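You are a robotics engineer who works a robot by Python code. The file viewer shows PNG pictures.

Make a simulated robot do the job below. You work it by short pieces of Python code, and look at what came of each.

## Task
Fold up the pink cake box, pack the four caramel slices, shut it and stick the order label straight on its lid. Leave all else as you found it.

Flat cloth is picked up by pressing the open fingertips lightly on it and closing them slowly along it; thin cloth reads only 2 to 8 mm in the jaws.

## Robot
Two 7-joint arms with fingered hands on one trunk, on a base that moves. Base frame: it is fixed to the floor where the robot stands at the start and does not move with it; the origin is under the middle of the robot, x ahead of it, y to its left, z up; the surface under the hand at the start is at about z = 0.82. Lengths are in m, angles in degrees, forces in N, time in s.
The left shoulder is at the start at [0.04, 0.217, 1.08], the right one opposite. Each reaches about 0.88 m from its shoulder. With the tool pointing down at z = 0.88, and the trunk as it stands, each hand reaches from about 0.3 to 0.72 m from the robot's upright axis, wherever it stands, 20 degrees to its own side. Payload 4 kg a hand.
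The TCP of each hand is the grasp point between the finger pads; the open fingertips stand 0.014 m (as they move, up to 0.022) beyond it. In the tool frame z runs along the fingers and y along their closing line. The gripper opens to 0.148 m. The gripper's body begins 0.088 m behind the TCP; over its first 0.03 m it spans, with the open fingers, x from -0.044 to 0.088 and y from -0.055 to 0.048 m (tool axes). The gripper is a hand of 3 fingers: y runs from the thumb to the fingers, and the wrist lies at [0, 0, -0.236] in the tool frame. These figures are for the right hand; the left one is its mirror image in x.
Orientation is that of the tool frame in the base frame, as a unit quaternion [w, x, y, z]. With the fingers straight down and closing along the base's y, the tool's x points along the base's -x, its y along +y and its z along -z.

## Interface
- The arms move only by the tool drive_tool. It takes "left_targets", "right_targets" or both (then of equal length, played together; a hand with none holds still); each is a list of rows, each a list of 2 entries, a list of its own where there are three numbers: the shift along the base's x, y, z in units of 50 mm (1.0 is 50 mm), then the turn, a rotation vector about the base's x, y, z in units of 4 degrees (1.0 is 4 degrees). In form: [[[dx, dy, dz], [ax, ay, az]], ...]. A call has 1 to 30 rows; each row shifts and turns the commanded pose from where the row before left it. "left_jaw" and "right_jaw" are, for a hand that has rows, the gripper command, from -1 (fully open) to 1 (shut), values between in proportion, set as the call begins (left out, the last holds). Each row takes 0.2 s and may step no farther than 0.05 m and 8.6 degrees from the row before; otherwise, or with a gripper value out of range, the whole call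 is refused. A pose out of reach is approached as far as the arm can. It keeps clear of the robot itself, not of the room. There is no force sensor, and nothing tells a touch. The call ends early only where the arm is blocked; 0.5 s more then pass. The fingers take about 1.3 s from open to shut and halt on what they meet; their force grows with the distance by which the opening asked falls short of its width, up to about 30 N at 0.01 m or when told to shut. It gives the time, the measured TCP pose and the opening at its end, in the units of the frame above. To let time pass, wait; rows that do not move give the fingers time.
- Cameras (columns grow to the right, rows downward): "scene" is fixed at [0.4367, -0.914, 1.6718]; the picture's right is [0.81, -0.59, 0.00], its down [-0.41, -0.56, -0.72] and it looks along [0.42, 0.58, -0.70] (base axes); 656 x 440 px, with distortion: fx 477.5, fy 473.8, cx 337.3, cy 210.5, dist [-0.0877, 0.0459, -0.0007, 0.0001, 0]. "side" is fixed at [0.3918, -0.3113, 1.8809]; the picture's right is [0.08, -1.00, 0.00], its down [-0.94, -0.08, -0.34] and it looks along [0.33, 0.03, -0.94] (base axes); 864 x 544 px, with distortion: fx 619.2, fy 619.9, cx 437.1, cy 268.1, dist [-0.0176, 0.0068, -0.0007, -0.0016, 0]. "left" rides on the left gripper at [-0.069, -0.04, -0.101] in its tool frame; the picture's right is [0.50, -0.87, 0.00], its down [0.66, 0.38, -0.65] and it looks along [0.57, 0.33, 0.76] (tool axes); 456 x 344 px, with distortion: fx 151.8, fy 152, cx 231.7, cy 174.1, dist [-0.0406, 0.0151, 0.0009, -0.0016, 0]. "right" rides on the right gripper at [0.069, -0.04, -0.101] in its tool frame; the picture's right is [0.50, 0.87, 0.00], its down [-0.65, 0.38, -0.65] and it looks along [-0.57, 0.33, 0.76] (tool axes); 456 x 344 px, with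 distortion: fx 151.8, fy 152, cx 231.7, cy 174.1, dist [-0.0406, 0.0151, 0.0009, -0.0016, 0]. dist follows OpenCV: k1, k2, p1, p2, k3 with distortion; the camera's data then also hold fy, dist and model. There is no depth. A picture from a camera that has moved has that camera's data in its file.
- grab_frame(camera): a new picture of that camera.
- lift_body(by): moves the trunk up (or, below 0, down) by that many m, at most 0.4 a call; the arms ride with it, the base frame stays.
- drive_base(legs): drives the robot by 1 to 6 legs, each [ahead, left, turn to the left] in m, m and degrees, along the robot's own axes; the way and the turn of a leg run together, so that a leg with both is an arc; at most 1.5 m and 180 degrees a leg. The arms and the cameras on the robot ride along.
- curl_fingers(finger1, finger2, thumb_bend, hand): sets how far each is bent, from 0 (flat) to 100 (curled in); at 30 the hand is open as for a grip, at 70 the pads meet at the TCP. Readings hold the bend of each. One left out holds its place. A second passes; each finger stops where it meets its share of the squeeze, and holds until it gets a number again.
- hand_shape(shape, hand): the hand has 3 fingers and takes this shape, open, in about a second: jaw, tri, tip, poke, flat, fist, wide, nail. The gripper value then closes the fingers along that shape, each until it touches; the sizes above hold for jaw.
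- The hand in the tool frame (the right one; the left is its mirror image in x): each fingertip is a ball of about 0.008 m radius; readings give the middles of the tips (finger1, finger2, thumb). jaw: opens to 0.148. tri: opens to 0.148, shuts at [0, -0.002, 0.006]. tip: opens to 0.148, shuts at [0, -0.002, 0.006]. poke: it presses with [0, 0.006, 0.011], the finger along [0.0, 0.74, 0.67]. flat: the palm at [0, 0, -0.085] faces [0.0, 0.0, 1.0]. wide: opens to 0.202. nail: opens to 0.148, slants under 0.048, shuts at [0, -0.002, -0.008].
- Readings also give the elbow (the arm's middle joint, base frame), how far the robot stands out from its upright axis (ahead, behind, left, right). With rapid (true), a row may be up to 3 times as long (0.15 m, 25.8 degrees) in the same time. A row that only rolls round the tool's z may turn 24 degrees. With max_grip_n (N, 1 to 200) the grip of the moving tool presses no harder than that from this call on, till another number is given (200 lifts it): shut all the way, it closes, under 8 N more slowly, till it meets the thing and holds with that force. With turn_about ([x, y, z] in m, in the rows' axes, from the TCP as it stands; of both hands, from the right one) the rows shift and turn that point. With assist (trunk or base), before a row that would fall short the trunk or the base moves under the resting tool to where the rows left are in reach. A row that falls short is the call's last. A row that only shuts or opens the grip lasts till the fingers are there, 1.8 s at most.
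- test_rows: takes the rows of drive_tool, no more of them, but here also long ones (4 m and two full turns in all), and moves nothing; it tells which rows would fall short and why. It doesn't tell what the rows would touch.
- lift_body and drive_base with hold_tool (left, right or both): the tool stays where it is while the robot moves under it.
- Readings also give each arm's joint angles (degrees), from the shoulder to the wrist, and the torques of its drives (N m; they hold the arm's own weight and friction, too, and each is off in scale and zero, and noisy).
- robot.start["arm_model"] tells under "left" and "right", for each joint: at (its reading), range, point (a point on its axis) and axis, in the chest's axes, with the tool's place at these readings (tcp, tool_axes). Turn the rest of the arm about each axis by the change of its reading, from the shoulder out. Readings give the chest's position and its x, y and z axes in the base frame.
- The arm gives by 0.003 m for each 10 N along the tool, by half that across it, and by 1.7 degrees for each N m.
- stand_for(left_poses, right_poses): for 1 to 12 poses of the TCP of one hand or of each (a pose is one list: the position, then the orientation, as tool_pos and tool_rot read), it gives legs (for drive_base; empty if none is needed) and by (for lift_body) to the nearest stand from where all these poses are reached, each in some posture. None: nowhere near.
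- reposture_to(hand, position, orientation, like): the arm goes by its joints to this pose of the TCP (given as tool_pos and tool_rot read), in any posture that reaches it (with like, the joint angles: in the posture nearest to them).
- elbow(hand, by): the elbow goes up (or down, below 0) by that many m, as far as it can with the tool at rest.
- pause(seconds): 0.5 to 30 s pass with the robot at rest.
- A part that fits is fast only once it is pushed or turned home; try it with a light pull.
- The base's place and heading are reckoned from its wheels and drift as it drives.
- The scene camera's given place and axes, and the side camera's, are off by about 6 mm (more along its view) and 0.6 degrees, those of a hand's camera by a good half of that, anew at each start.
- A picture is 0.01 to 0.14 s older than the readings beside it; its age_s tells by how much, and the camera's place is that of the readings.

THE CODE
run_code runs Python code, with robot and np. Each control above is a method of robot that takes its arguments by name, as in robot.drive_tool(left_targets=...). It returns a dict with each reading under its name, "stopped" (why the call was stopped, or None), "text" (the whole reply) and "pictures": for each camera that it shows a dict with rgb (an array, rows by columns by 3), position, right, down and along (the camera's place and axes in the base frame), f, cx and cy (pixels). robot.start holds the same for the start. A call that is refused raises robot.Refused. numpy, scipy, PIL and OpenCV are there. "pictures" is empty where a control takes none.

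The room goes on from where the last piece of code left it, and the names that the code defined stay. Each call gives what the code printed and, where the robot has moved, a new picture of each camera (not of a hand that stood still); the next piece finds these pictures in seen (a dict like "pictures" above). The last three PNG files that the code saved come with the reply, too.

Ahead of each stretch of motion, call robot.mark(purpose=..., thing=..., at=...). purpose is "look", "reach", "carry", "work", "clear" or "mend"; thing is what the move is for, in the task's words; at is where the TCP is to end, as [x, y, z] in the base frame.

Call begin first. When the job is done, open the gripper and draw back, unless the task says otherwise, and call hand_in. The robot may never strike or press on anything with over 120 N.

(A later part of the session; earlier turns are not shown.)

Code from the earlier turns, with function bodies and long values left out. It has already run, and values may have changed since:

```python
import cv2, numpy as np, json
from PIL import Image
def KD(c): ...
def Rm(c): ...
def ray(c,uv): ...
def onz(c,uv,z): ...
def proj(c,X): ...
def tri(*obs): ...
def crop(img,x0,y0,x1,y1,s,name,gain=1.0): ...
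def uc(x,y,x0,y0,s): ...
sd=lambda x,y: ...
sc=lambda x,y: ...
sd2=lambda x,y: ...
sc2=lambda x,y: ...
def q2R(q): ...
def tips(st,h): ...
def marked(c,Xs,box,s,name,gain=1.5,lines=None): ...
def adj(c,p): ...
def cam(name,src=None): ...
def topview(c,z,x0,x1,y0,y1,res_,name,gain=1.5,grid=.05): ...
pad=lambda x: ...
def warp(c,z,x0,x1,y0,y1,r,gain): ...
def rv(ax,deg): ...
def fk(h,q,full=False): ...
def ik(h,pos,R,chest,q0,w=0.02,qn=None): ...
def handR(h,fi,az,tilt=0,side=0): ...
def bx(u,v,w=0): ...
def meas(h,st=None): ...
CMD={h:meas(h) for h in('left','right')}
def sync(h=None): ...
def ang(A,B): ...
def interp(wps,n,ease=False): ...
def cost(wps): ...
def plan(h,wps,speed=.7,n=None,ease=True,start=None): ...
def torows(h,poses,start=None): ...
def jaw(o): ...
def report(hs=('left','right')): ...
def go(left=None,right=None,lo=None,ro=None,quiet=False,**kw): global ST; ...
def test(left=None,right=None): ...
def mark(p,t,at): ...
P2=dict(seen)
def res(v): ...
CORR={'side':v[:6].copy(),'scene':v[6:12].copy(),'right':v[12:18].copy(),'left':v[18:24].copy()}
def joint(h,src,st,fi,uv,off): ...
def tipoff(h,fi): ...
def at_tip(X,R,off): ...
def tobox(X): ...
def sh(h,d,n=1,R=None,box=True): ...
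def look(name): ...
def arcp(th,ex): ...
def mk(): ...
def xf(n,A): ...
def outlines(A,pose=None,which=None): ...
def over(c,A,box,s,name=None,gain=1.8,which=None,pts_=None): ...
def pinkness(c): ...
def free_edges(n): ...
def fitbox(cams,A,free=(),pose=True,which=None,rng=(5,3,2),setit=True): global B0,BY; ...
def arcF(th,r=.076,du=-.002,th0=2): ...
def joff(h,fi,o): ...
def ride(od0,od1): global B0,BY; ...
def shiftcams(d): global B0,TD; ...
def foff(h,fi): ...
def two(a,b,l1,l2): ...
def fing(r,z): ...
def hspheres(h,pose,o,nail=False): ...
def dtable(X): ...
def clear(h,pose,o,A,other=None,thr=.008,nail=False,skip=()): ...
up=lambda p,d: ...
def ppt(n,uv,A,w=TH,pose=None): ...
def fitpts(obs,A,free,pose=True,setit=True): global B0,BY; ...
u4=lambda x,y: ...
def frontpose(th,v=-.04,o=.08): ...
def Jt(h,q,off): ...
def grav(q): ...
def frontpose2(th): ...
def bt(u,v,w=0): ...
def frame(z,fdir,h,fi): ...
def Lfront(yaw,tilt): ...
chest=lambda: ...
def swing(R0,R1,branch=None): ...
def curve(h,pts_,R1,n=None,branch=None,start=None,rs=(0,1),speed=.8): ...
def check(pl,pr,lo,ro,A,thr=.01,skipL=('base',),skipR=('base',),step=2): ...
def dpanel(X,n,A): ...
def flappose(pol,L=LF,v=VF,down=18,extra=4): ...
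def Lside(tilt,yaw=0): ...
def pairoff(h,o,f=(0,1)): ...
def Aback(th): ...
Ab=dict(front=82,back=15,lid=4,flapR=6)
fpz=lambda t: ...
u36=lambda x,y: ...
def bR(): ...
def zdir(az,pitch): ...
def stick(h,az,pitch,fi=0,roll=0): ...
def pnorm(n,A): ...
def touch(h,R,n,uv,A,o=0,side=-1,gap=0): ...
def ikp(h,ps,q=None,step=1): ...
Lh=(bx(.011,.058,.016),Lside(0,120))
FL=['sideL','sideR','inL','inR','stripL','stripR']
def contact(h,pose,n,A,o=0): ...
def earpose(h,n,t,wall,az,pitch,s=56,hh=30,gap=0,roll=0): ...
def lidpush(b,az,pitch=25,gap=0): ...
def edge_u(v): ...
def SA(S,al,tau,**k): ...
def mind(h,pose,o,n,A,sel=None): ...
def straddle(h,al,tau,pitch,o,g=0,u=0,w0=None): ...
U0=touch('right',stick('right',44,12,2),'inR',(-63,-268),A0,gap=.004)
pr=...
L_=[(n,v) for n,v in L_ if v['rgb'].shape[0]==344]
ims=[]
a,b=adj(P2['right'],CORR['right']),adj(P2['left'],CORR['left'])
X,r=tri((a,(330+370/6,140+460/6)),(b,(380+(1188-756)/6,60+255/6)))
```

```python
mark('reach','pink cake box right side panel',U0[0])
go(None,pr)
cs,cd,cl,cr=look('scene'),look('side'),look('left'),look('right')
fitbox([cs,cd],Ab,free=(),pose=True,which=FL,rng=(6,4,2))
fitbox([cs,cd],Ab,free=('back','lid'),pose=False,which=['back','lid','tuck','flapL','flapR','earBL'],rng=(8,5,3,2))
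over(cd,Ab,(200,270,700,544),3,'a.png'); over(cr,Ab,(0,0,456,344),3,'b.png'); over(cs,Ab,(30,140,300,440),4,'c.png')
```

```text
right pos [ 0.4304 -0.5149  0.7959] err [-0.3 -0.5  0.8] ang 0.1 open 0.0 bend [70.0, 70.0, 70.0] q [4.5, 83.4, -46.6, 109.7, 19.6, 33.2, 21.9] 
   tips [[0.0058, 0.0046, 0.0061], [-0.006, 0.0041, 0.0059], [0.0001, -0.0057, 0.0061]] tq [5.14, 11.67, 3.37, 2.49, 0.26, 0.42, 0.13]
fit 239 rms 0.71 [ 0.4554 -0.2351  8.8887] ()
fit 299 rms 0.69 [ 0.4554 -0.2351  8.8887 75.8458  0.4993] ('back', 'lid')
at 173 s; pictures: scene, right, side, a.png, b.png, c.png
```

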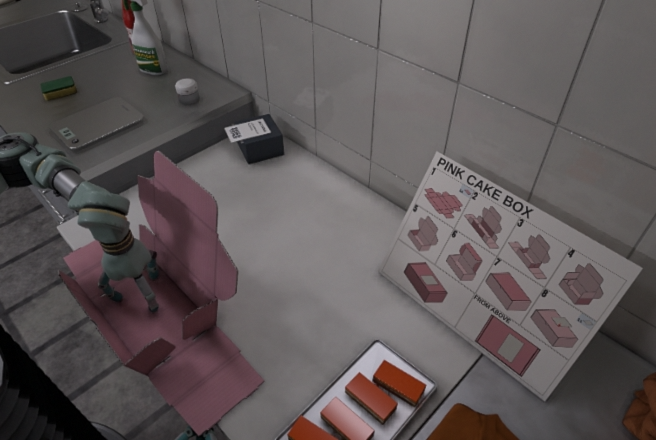

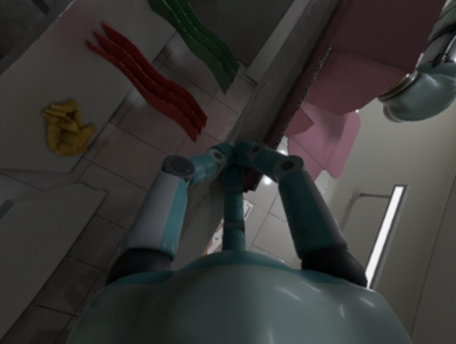

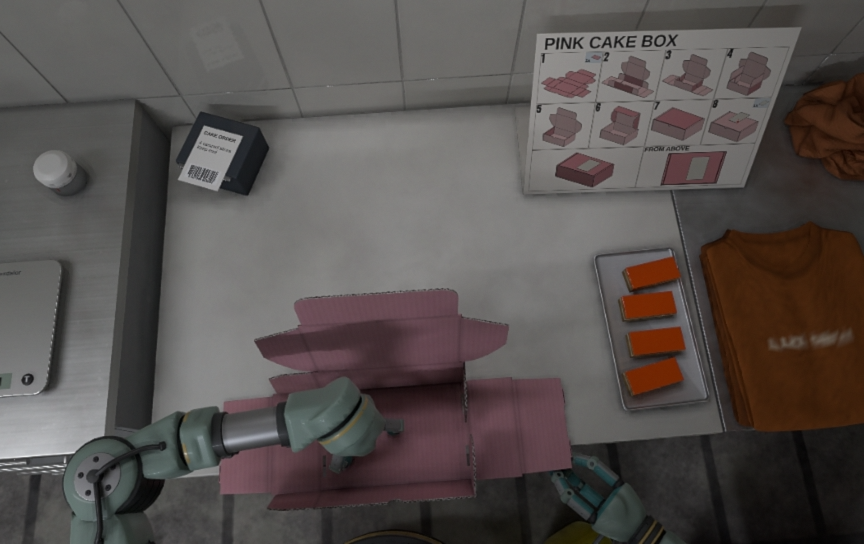

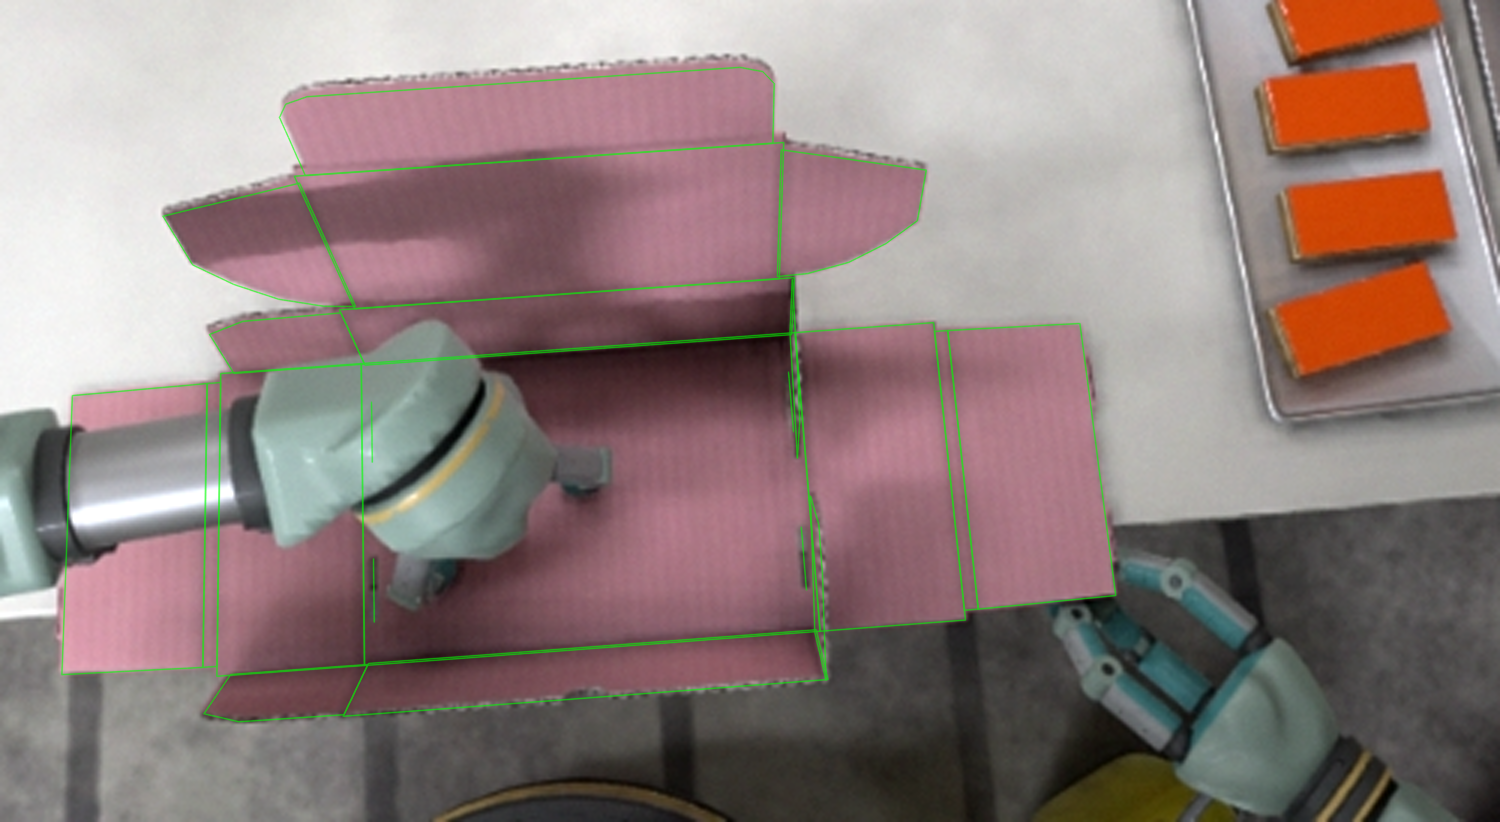

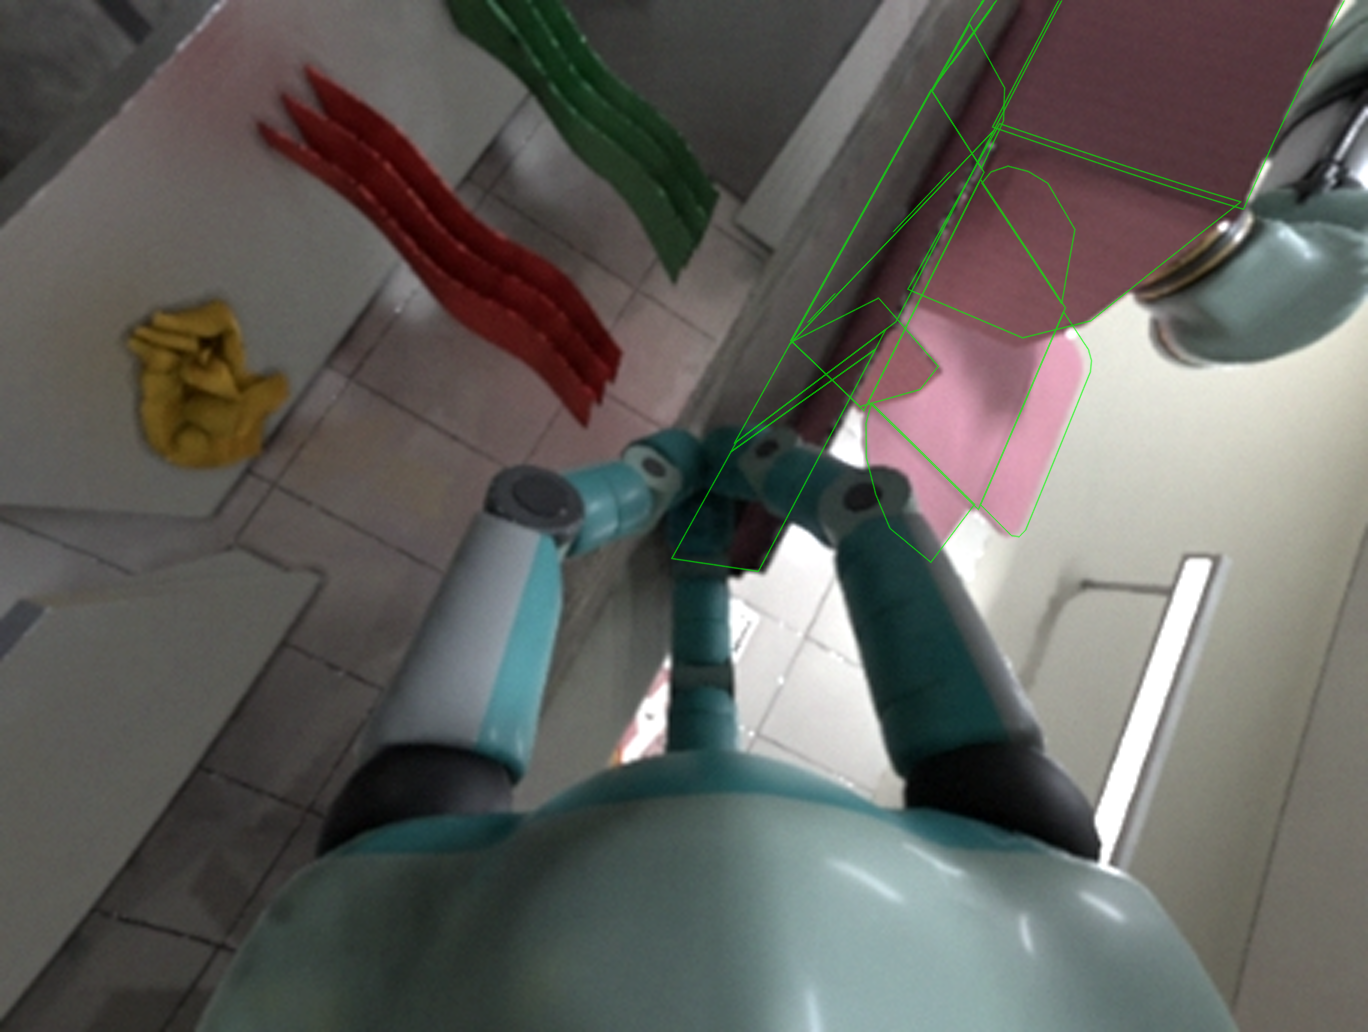

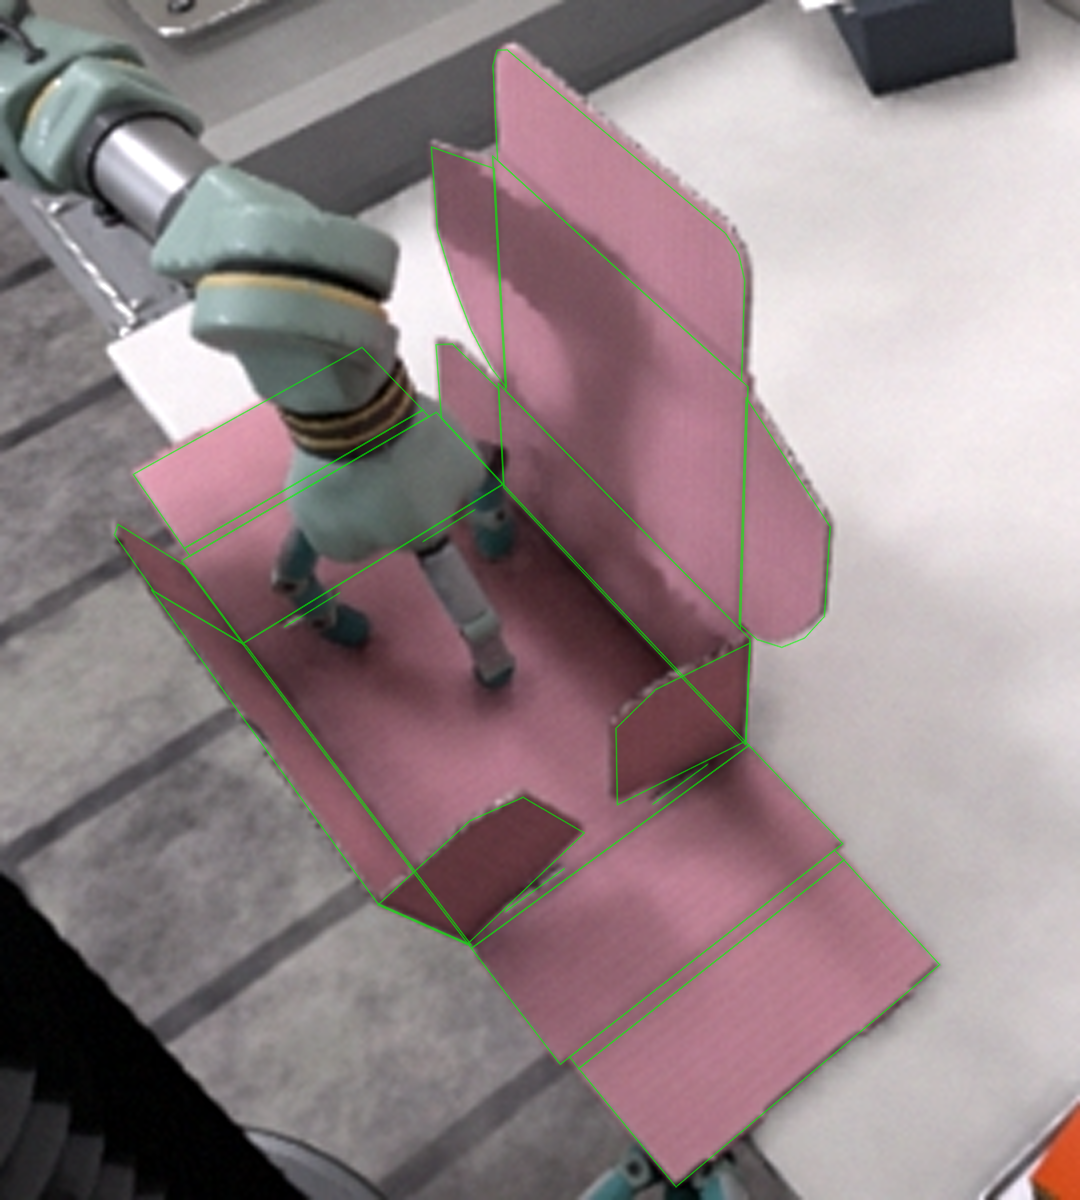

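```python
LIFT=[up(U0,[0,.002,.016])]
for al,tau,az,pi,u,d in [(6,14,46,12,-59,56),(16,20,53,12,-54,55),(30,22,64,14,-42,54),(45,22,77,18,-23,52),(62,23,88,24,-4,50)]:
    A=SA('R',al,tau); ps=touch('right',stick('right',az,pi,2),'inR',(u,-208-d),A); LIFT.append(ps)
    print(al,tau,tobox(ps[0]).round(3),contact('right',ps,'inR',A),clear('right',ps,0,A,(Lh,.08),thr=.012,skip=('inR',)))
ps=plan('right',LIFT,speed=.5); print(len(ps), [round(float((dtable(hspheres('right',p,0)[0])-hspheres('right',p,0)[1]).min()),4) for p in ps[:7]])
mark('work','pink cake box right side wall',ps[-1][0])
go(None,ps)
cs,cd,cl,cr=look('scene'),look('side'),look('left'),look('right')
A=SA('R',62,23)
over(cd,A,(200,270,700,544),3,'a.png'); over(cr,A,(0,0,456,344),3,'b.png'); over(cs,A,(30,140,300,440),4,'c.png')
```

```text
6 14 [-0.063 -0.272  0.011] ('f0d', array([ -76., -262.])) table:f1d 12
16 20 [-0.058 -0.267  0.041] ('f0m', array([ -78., -269.])) 
30 22 [-0.045 -0.249  0.078] ('f0m', array([ -66., -275.])) 
45 22 [-0.024 -0.22   0.107] ('f0d', array([ -29., -262.])) 
62 23 [-0.004 -0.182  0.129] ('f0d', array([ -11., -261.])) 
12 [0.0099, 0.0111, 0.0178, 0.0255, 0.0359, 0.0489, 0.0578]
right pos [ 0.4788 -0.4164  0.9486] err [-0.6 -0.7  0.9] ang 0.3 open 0.0 bend [70.0, 70.0, 70.0] q [61.3, 61.6, -54.2, 91.7, -67.7, 87.8, 83.3] 
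   tips [[0.0058, 0.0046, 0.0061], [-0.006, 0.0041, 0.0059], [0.0001, -0.0057, 0.0061]] tq [10.33, 4.32, 4.41, 2.45, 0.82, 0.06, 0.12]
at 177 s; pictures: scene, right, side, a.png, b.png, c.png
```

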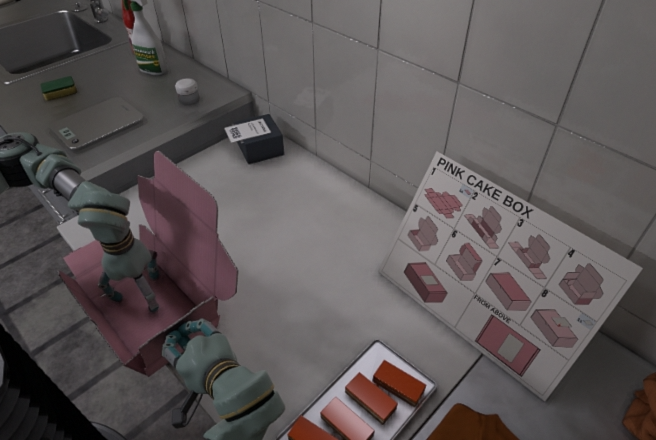

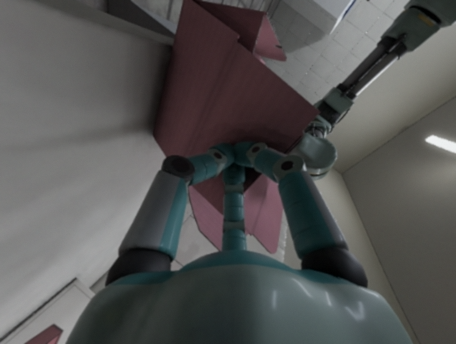

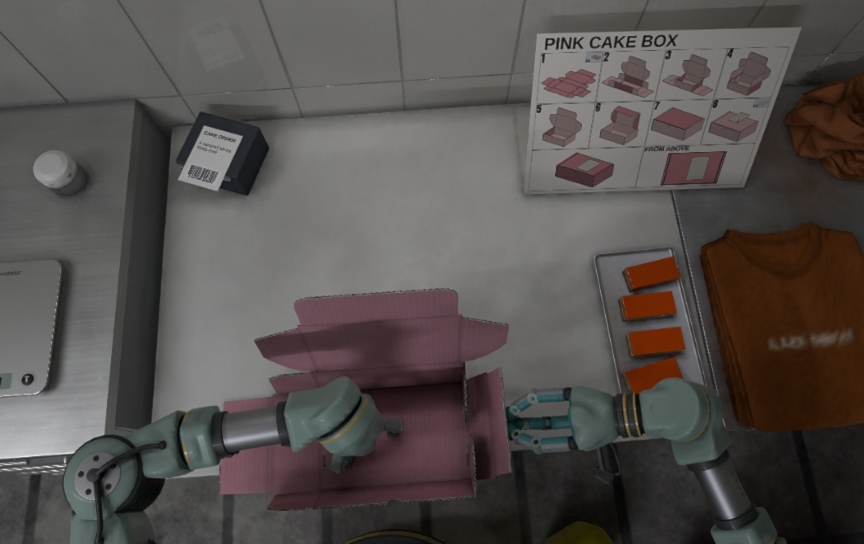

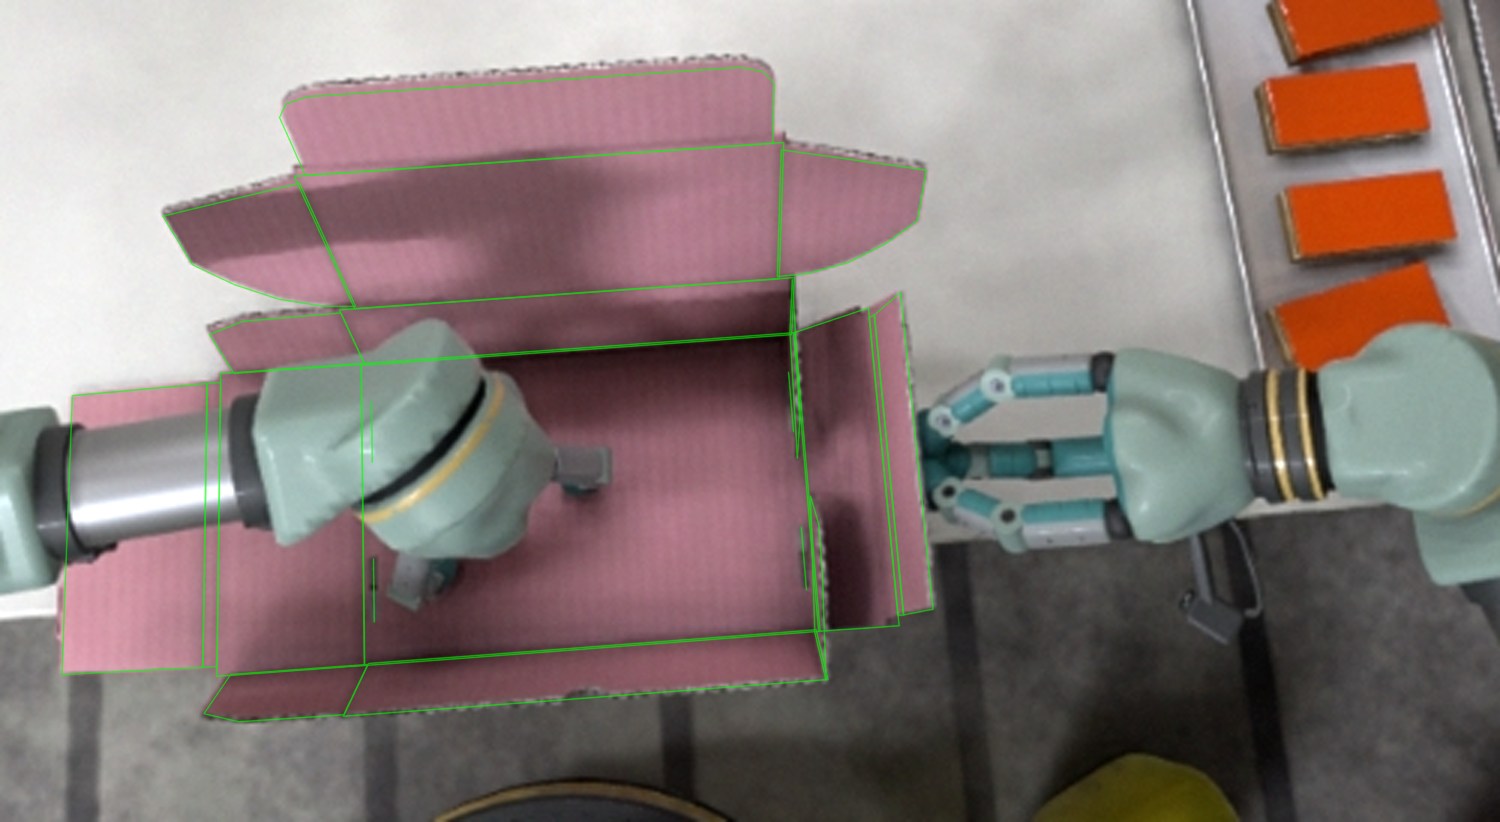

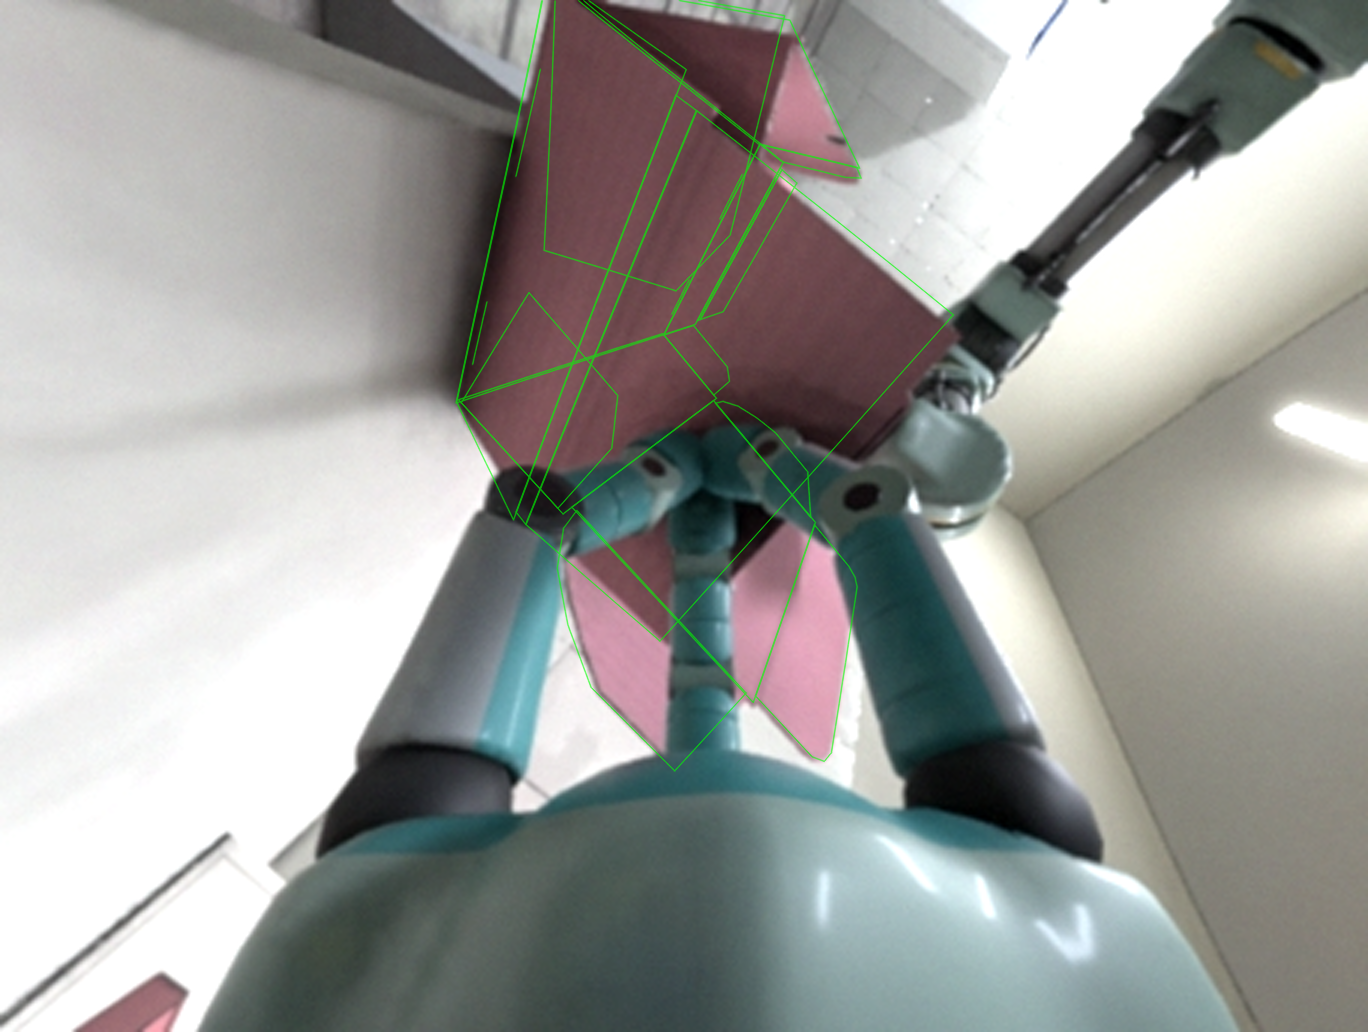

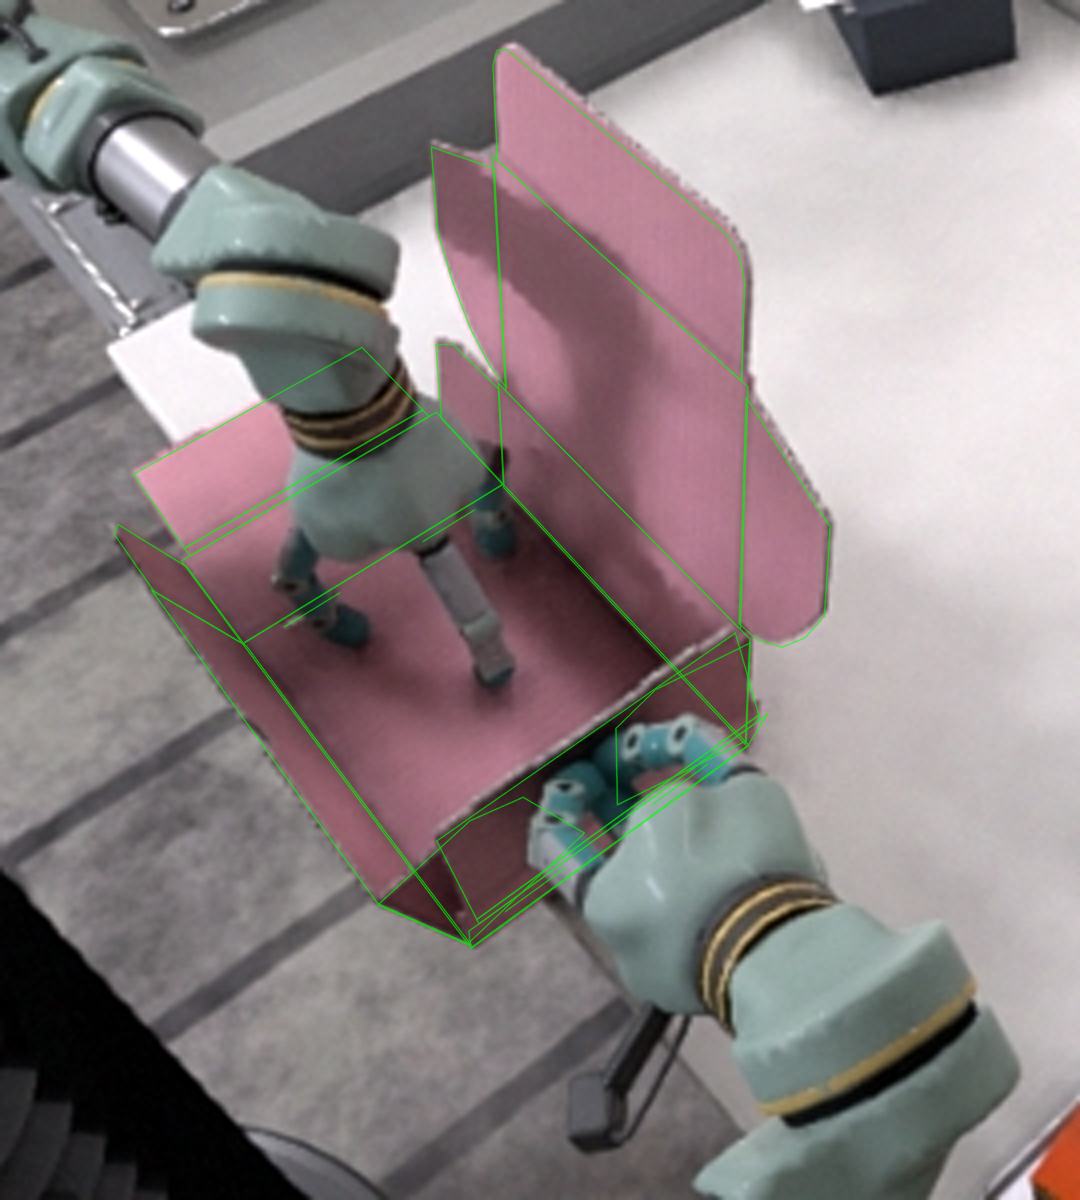

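```python
OS=.07; RP=[]
for al,tau,pi,d in [(75,17,27,36),(88,20,32,33),(90,35,38,32)]:
    A=SA('R',al,tau); ps=touch('right',stick('right',90,pi,2),'inR',(0,-208-d),A,o=OS); RP.append(ps)
    print(al,tau,tobox(ps[0]).round(3),contact('right',ps,'inR',A,OS),'thumb',tobox(ps[0]+ps[1]@joff('right',2,OS)).round(3),clear('right',ps,OS,A,(Lh,.08),thr=.012,skip=('inR',)))
for al,tau,pi in [(90,55,46),(90,75,57),(90,95,67)]:
    ps,A=straddle('right',al,tau,pi,OS,g=.0005); RP.append(ps)
    print(al,tau,tobox(ps[0]).round(3),contact('right',ps,'inR',A,OS),'thumb',tobox(ps[0]+ps[1]@joff('right',2,OS)).round(3),clear('right',ps,OS,A,(Lh,.08),thr=.012,skip=('inR',)))
ps=plan('right',RP,speed=.5); print(len(ps))
mark('work','pink cake box right inner wall',ps[-1][0])
go(None,ps,ro=OS)
cs,cd,cl,cr=look('scene'),look('side'),look('left'),look('right')
A=SA('R',90,95)
over(cd,A,(380,320,560,520),6,'a.png'); over(cr,A,(0,0,456,344),3,'b.png'); over(cl,A,(130,200,330,344),5,'c.png')
```

```text
75 17 [-0.    -0.166  0.124] ('f0d', array([ -37., -263.])) thumb [-0.    -0.18   0.082] 
88 20 [ 0.    -0.132  0.126] ('f1d', array([  37., -262.])) thumb [ 0.    -0.15   0.086] 
90 35 [ 0.    -0.115  0.122] ('f0d', array([ -37., -261.])) thumb [-0.    -0.136  0.085] sideR:f2d 6 | stripR:f2d 6
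90 55 [-0.    -0.105  0.11 ] ('f0d', array([ -37., -255.])) thumb [-0.    -0.132  0.075] sideR:f2d 1 | stripR:f2d 1
90 75 [ 0.    -0.099  0.099] ('f0d', array([ -37., -252.])) thumb [-0.    -0.132  0.07 ] sideR:f2d 1 | stripR:f2d 4
90 95 [-0.    -0.094  0.087] ('f0d', array([ -37., -252.])) thumb [-0.    -0.132  0.064] sideR:f2d 1 | stripR:f2d 9
11
right pos [ 0.4696 -0.3275  0.9137] err [-0.3  0.9  8. ] ang 0.9 open 0.0697 bend [51.0, 52.0, 51.0] q [86.7, 44.7, -76.0, 105.7, -106.4, 97.9, 117.4] 
   tips [[0.0382, 0.0216, 0.0045], [-0.0369, 0.0208, 0.0049], [0.0002, -0.0438, 0.006]] tq [8.9, -0.91, 0.85, 0.91, -0.55, -0.02, -0.01]
at 179 s; pictures: scene, right, side, a.png, b.png, c.png
```

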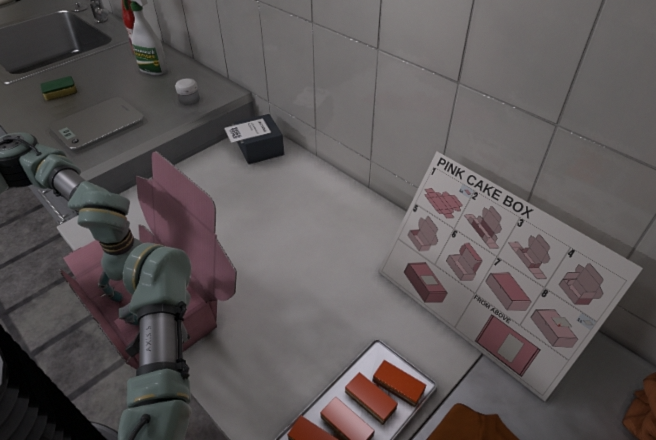

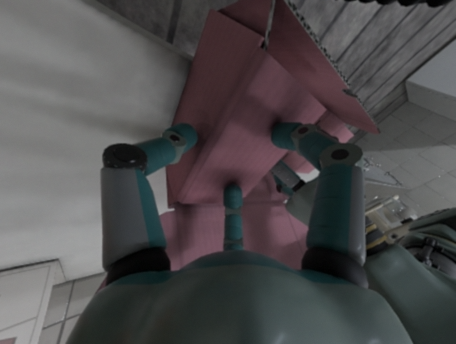

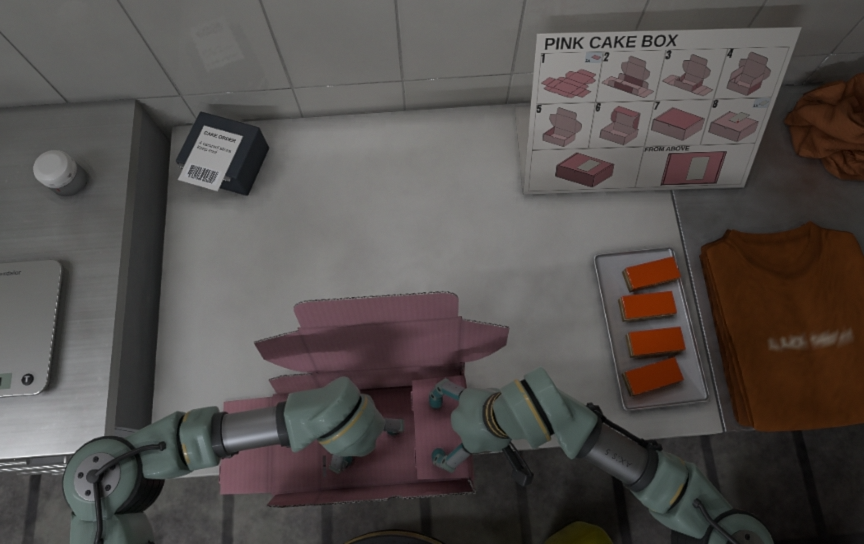

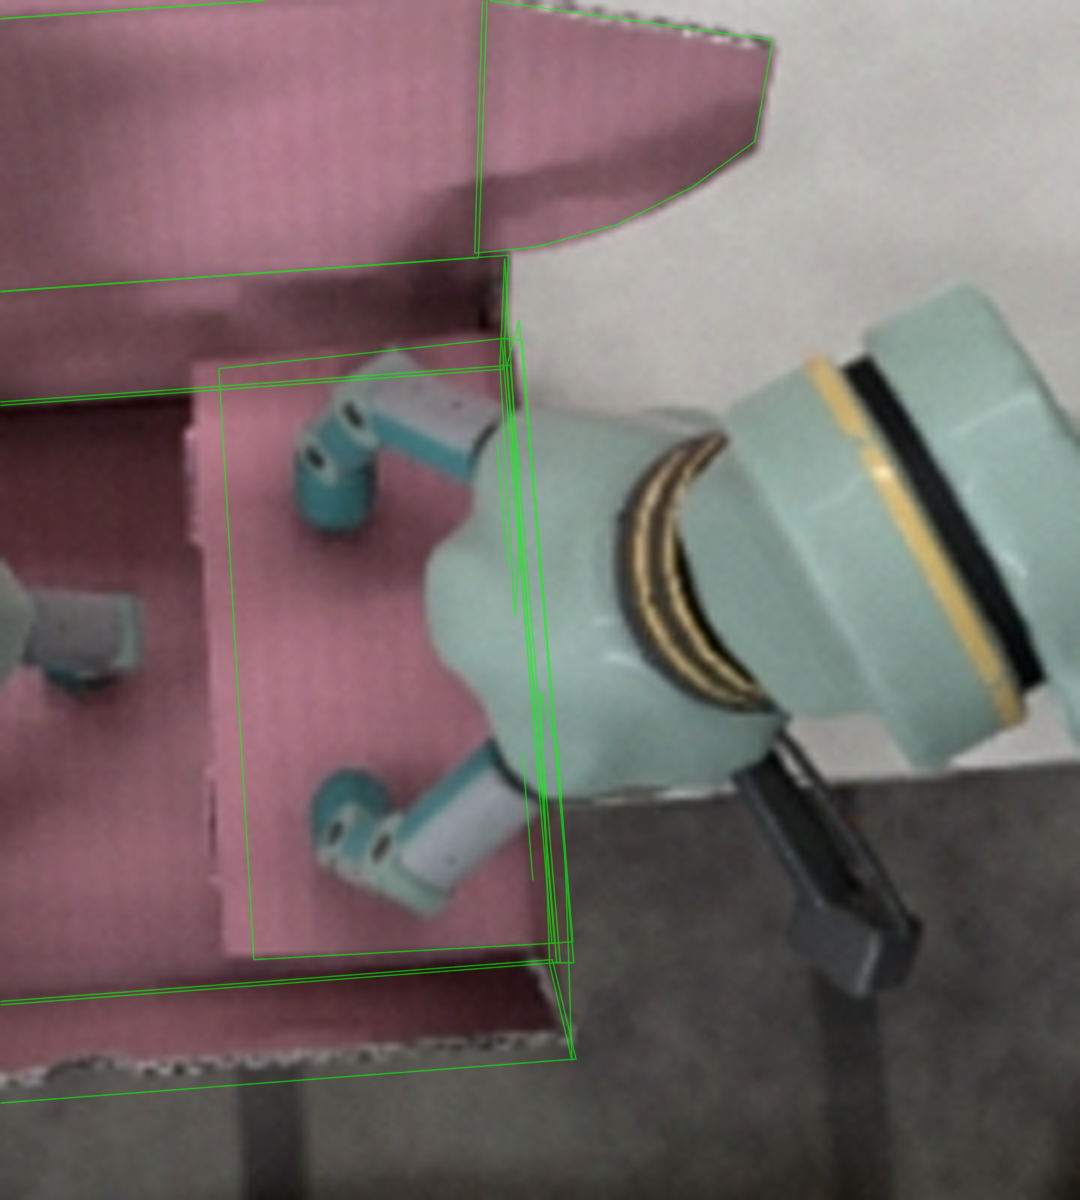

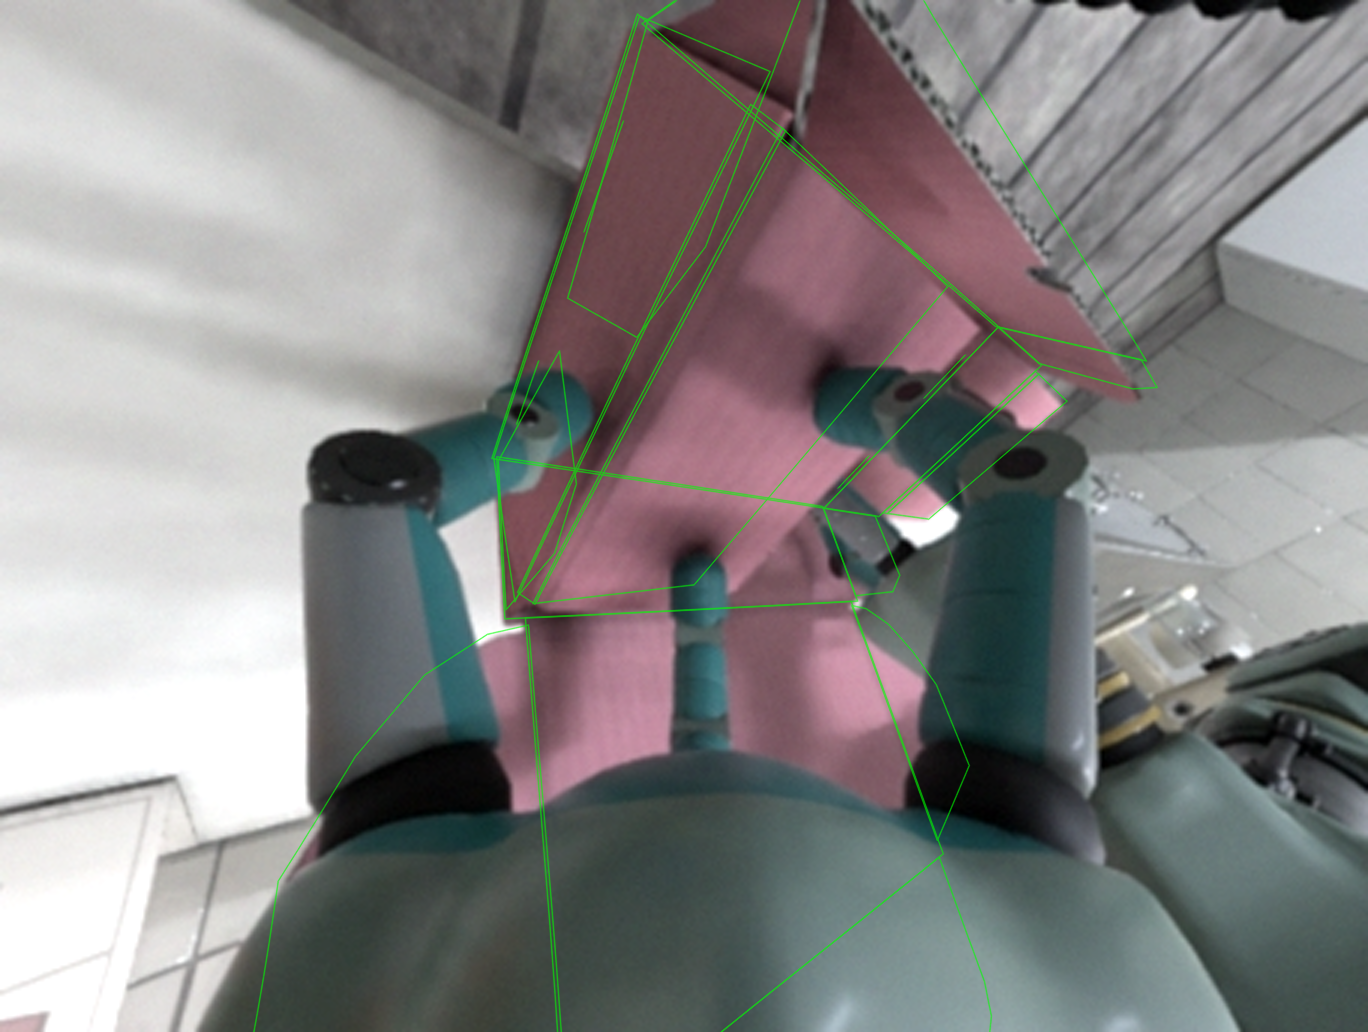

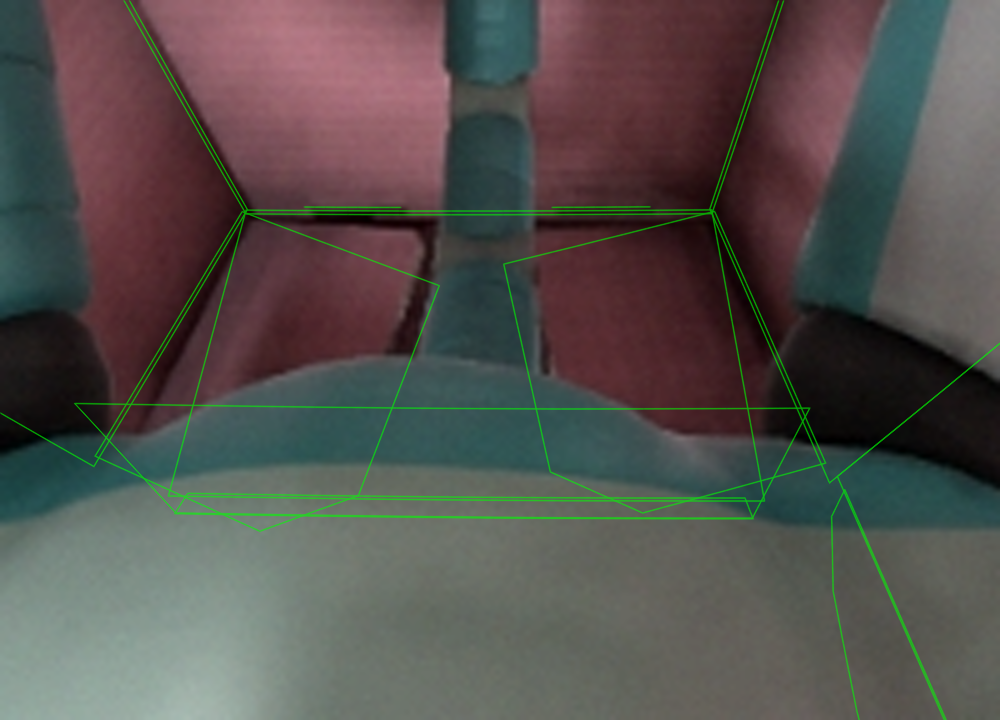

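```python
Image.fromarray(marked(cl,None,(160,225,310,300),10,None,2.6)).save('a.png')
Image.fromarray(np.hstack([marked(cr,None,(190,0,340,120),6,None,2.2),marked(cr,None,(150,150,270,270),6,None,2.2)])).save('b.png')
Image.fromarray(np.hstack([marked(cd,None,(400,350,500,520),6,None,2.2),marked(cs,None,(110,250,240,420),6,None,2.2)])).save('c.png')
print([tobox(CMD['right'][0]), tobox(meas('right')[0])])
```

```text
[array([-3.20623266e-17, -9.44626781e-02,  8.67244676e-02]), array([-0.00019832, -0.09347445,  0.0947    ])]
at 179 s; pictures: a.png, b.png, c.png
```

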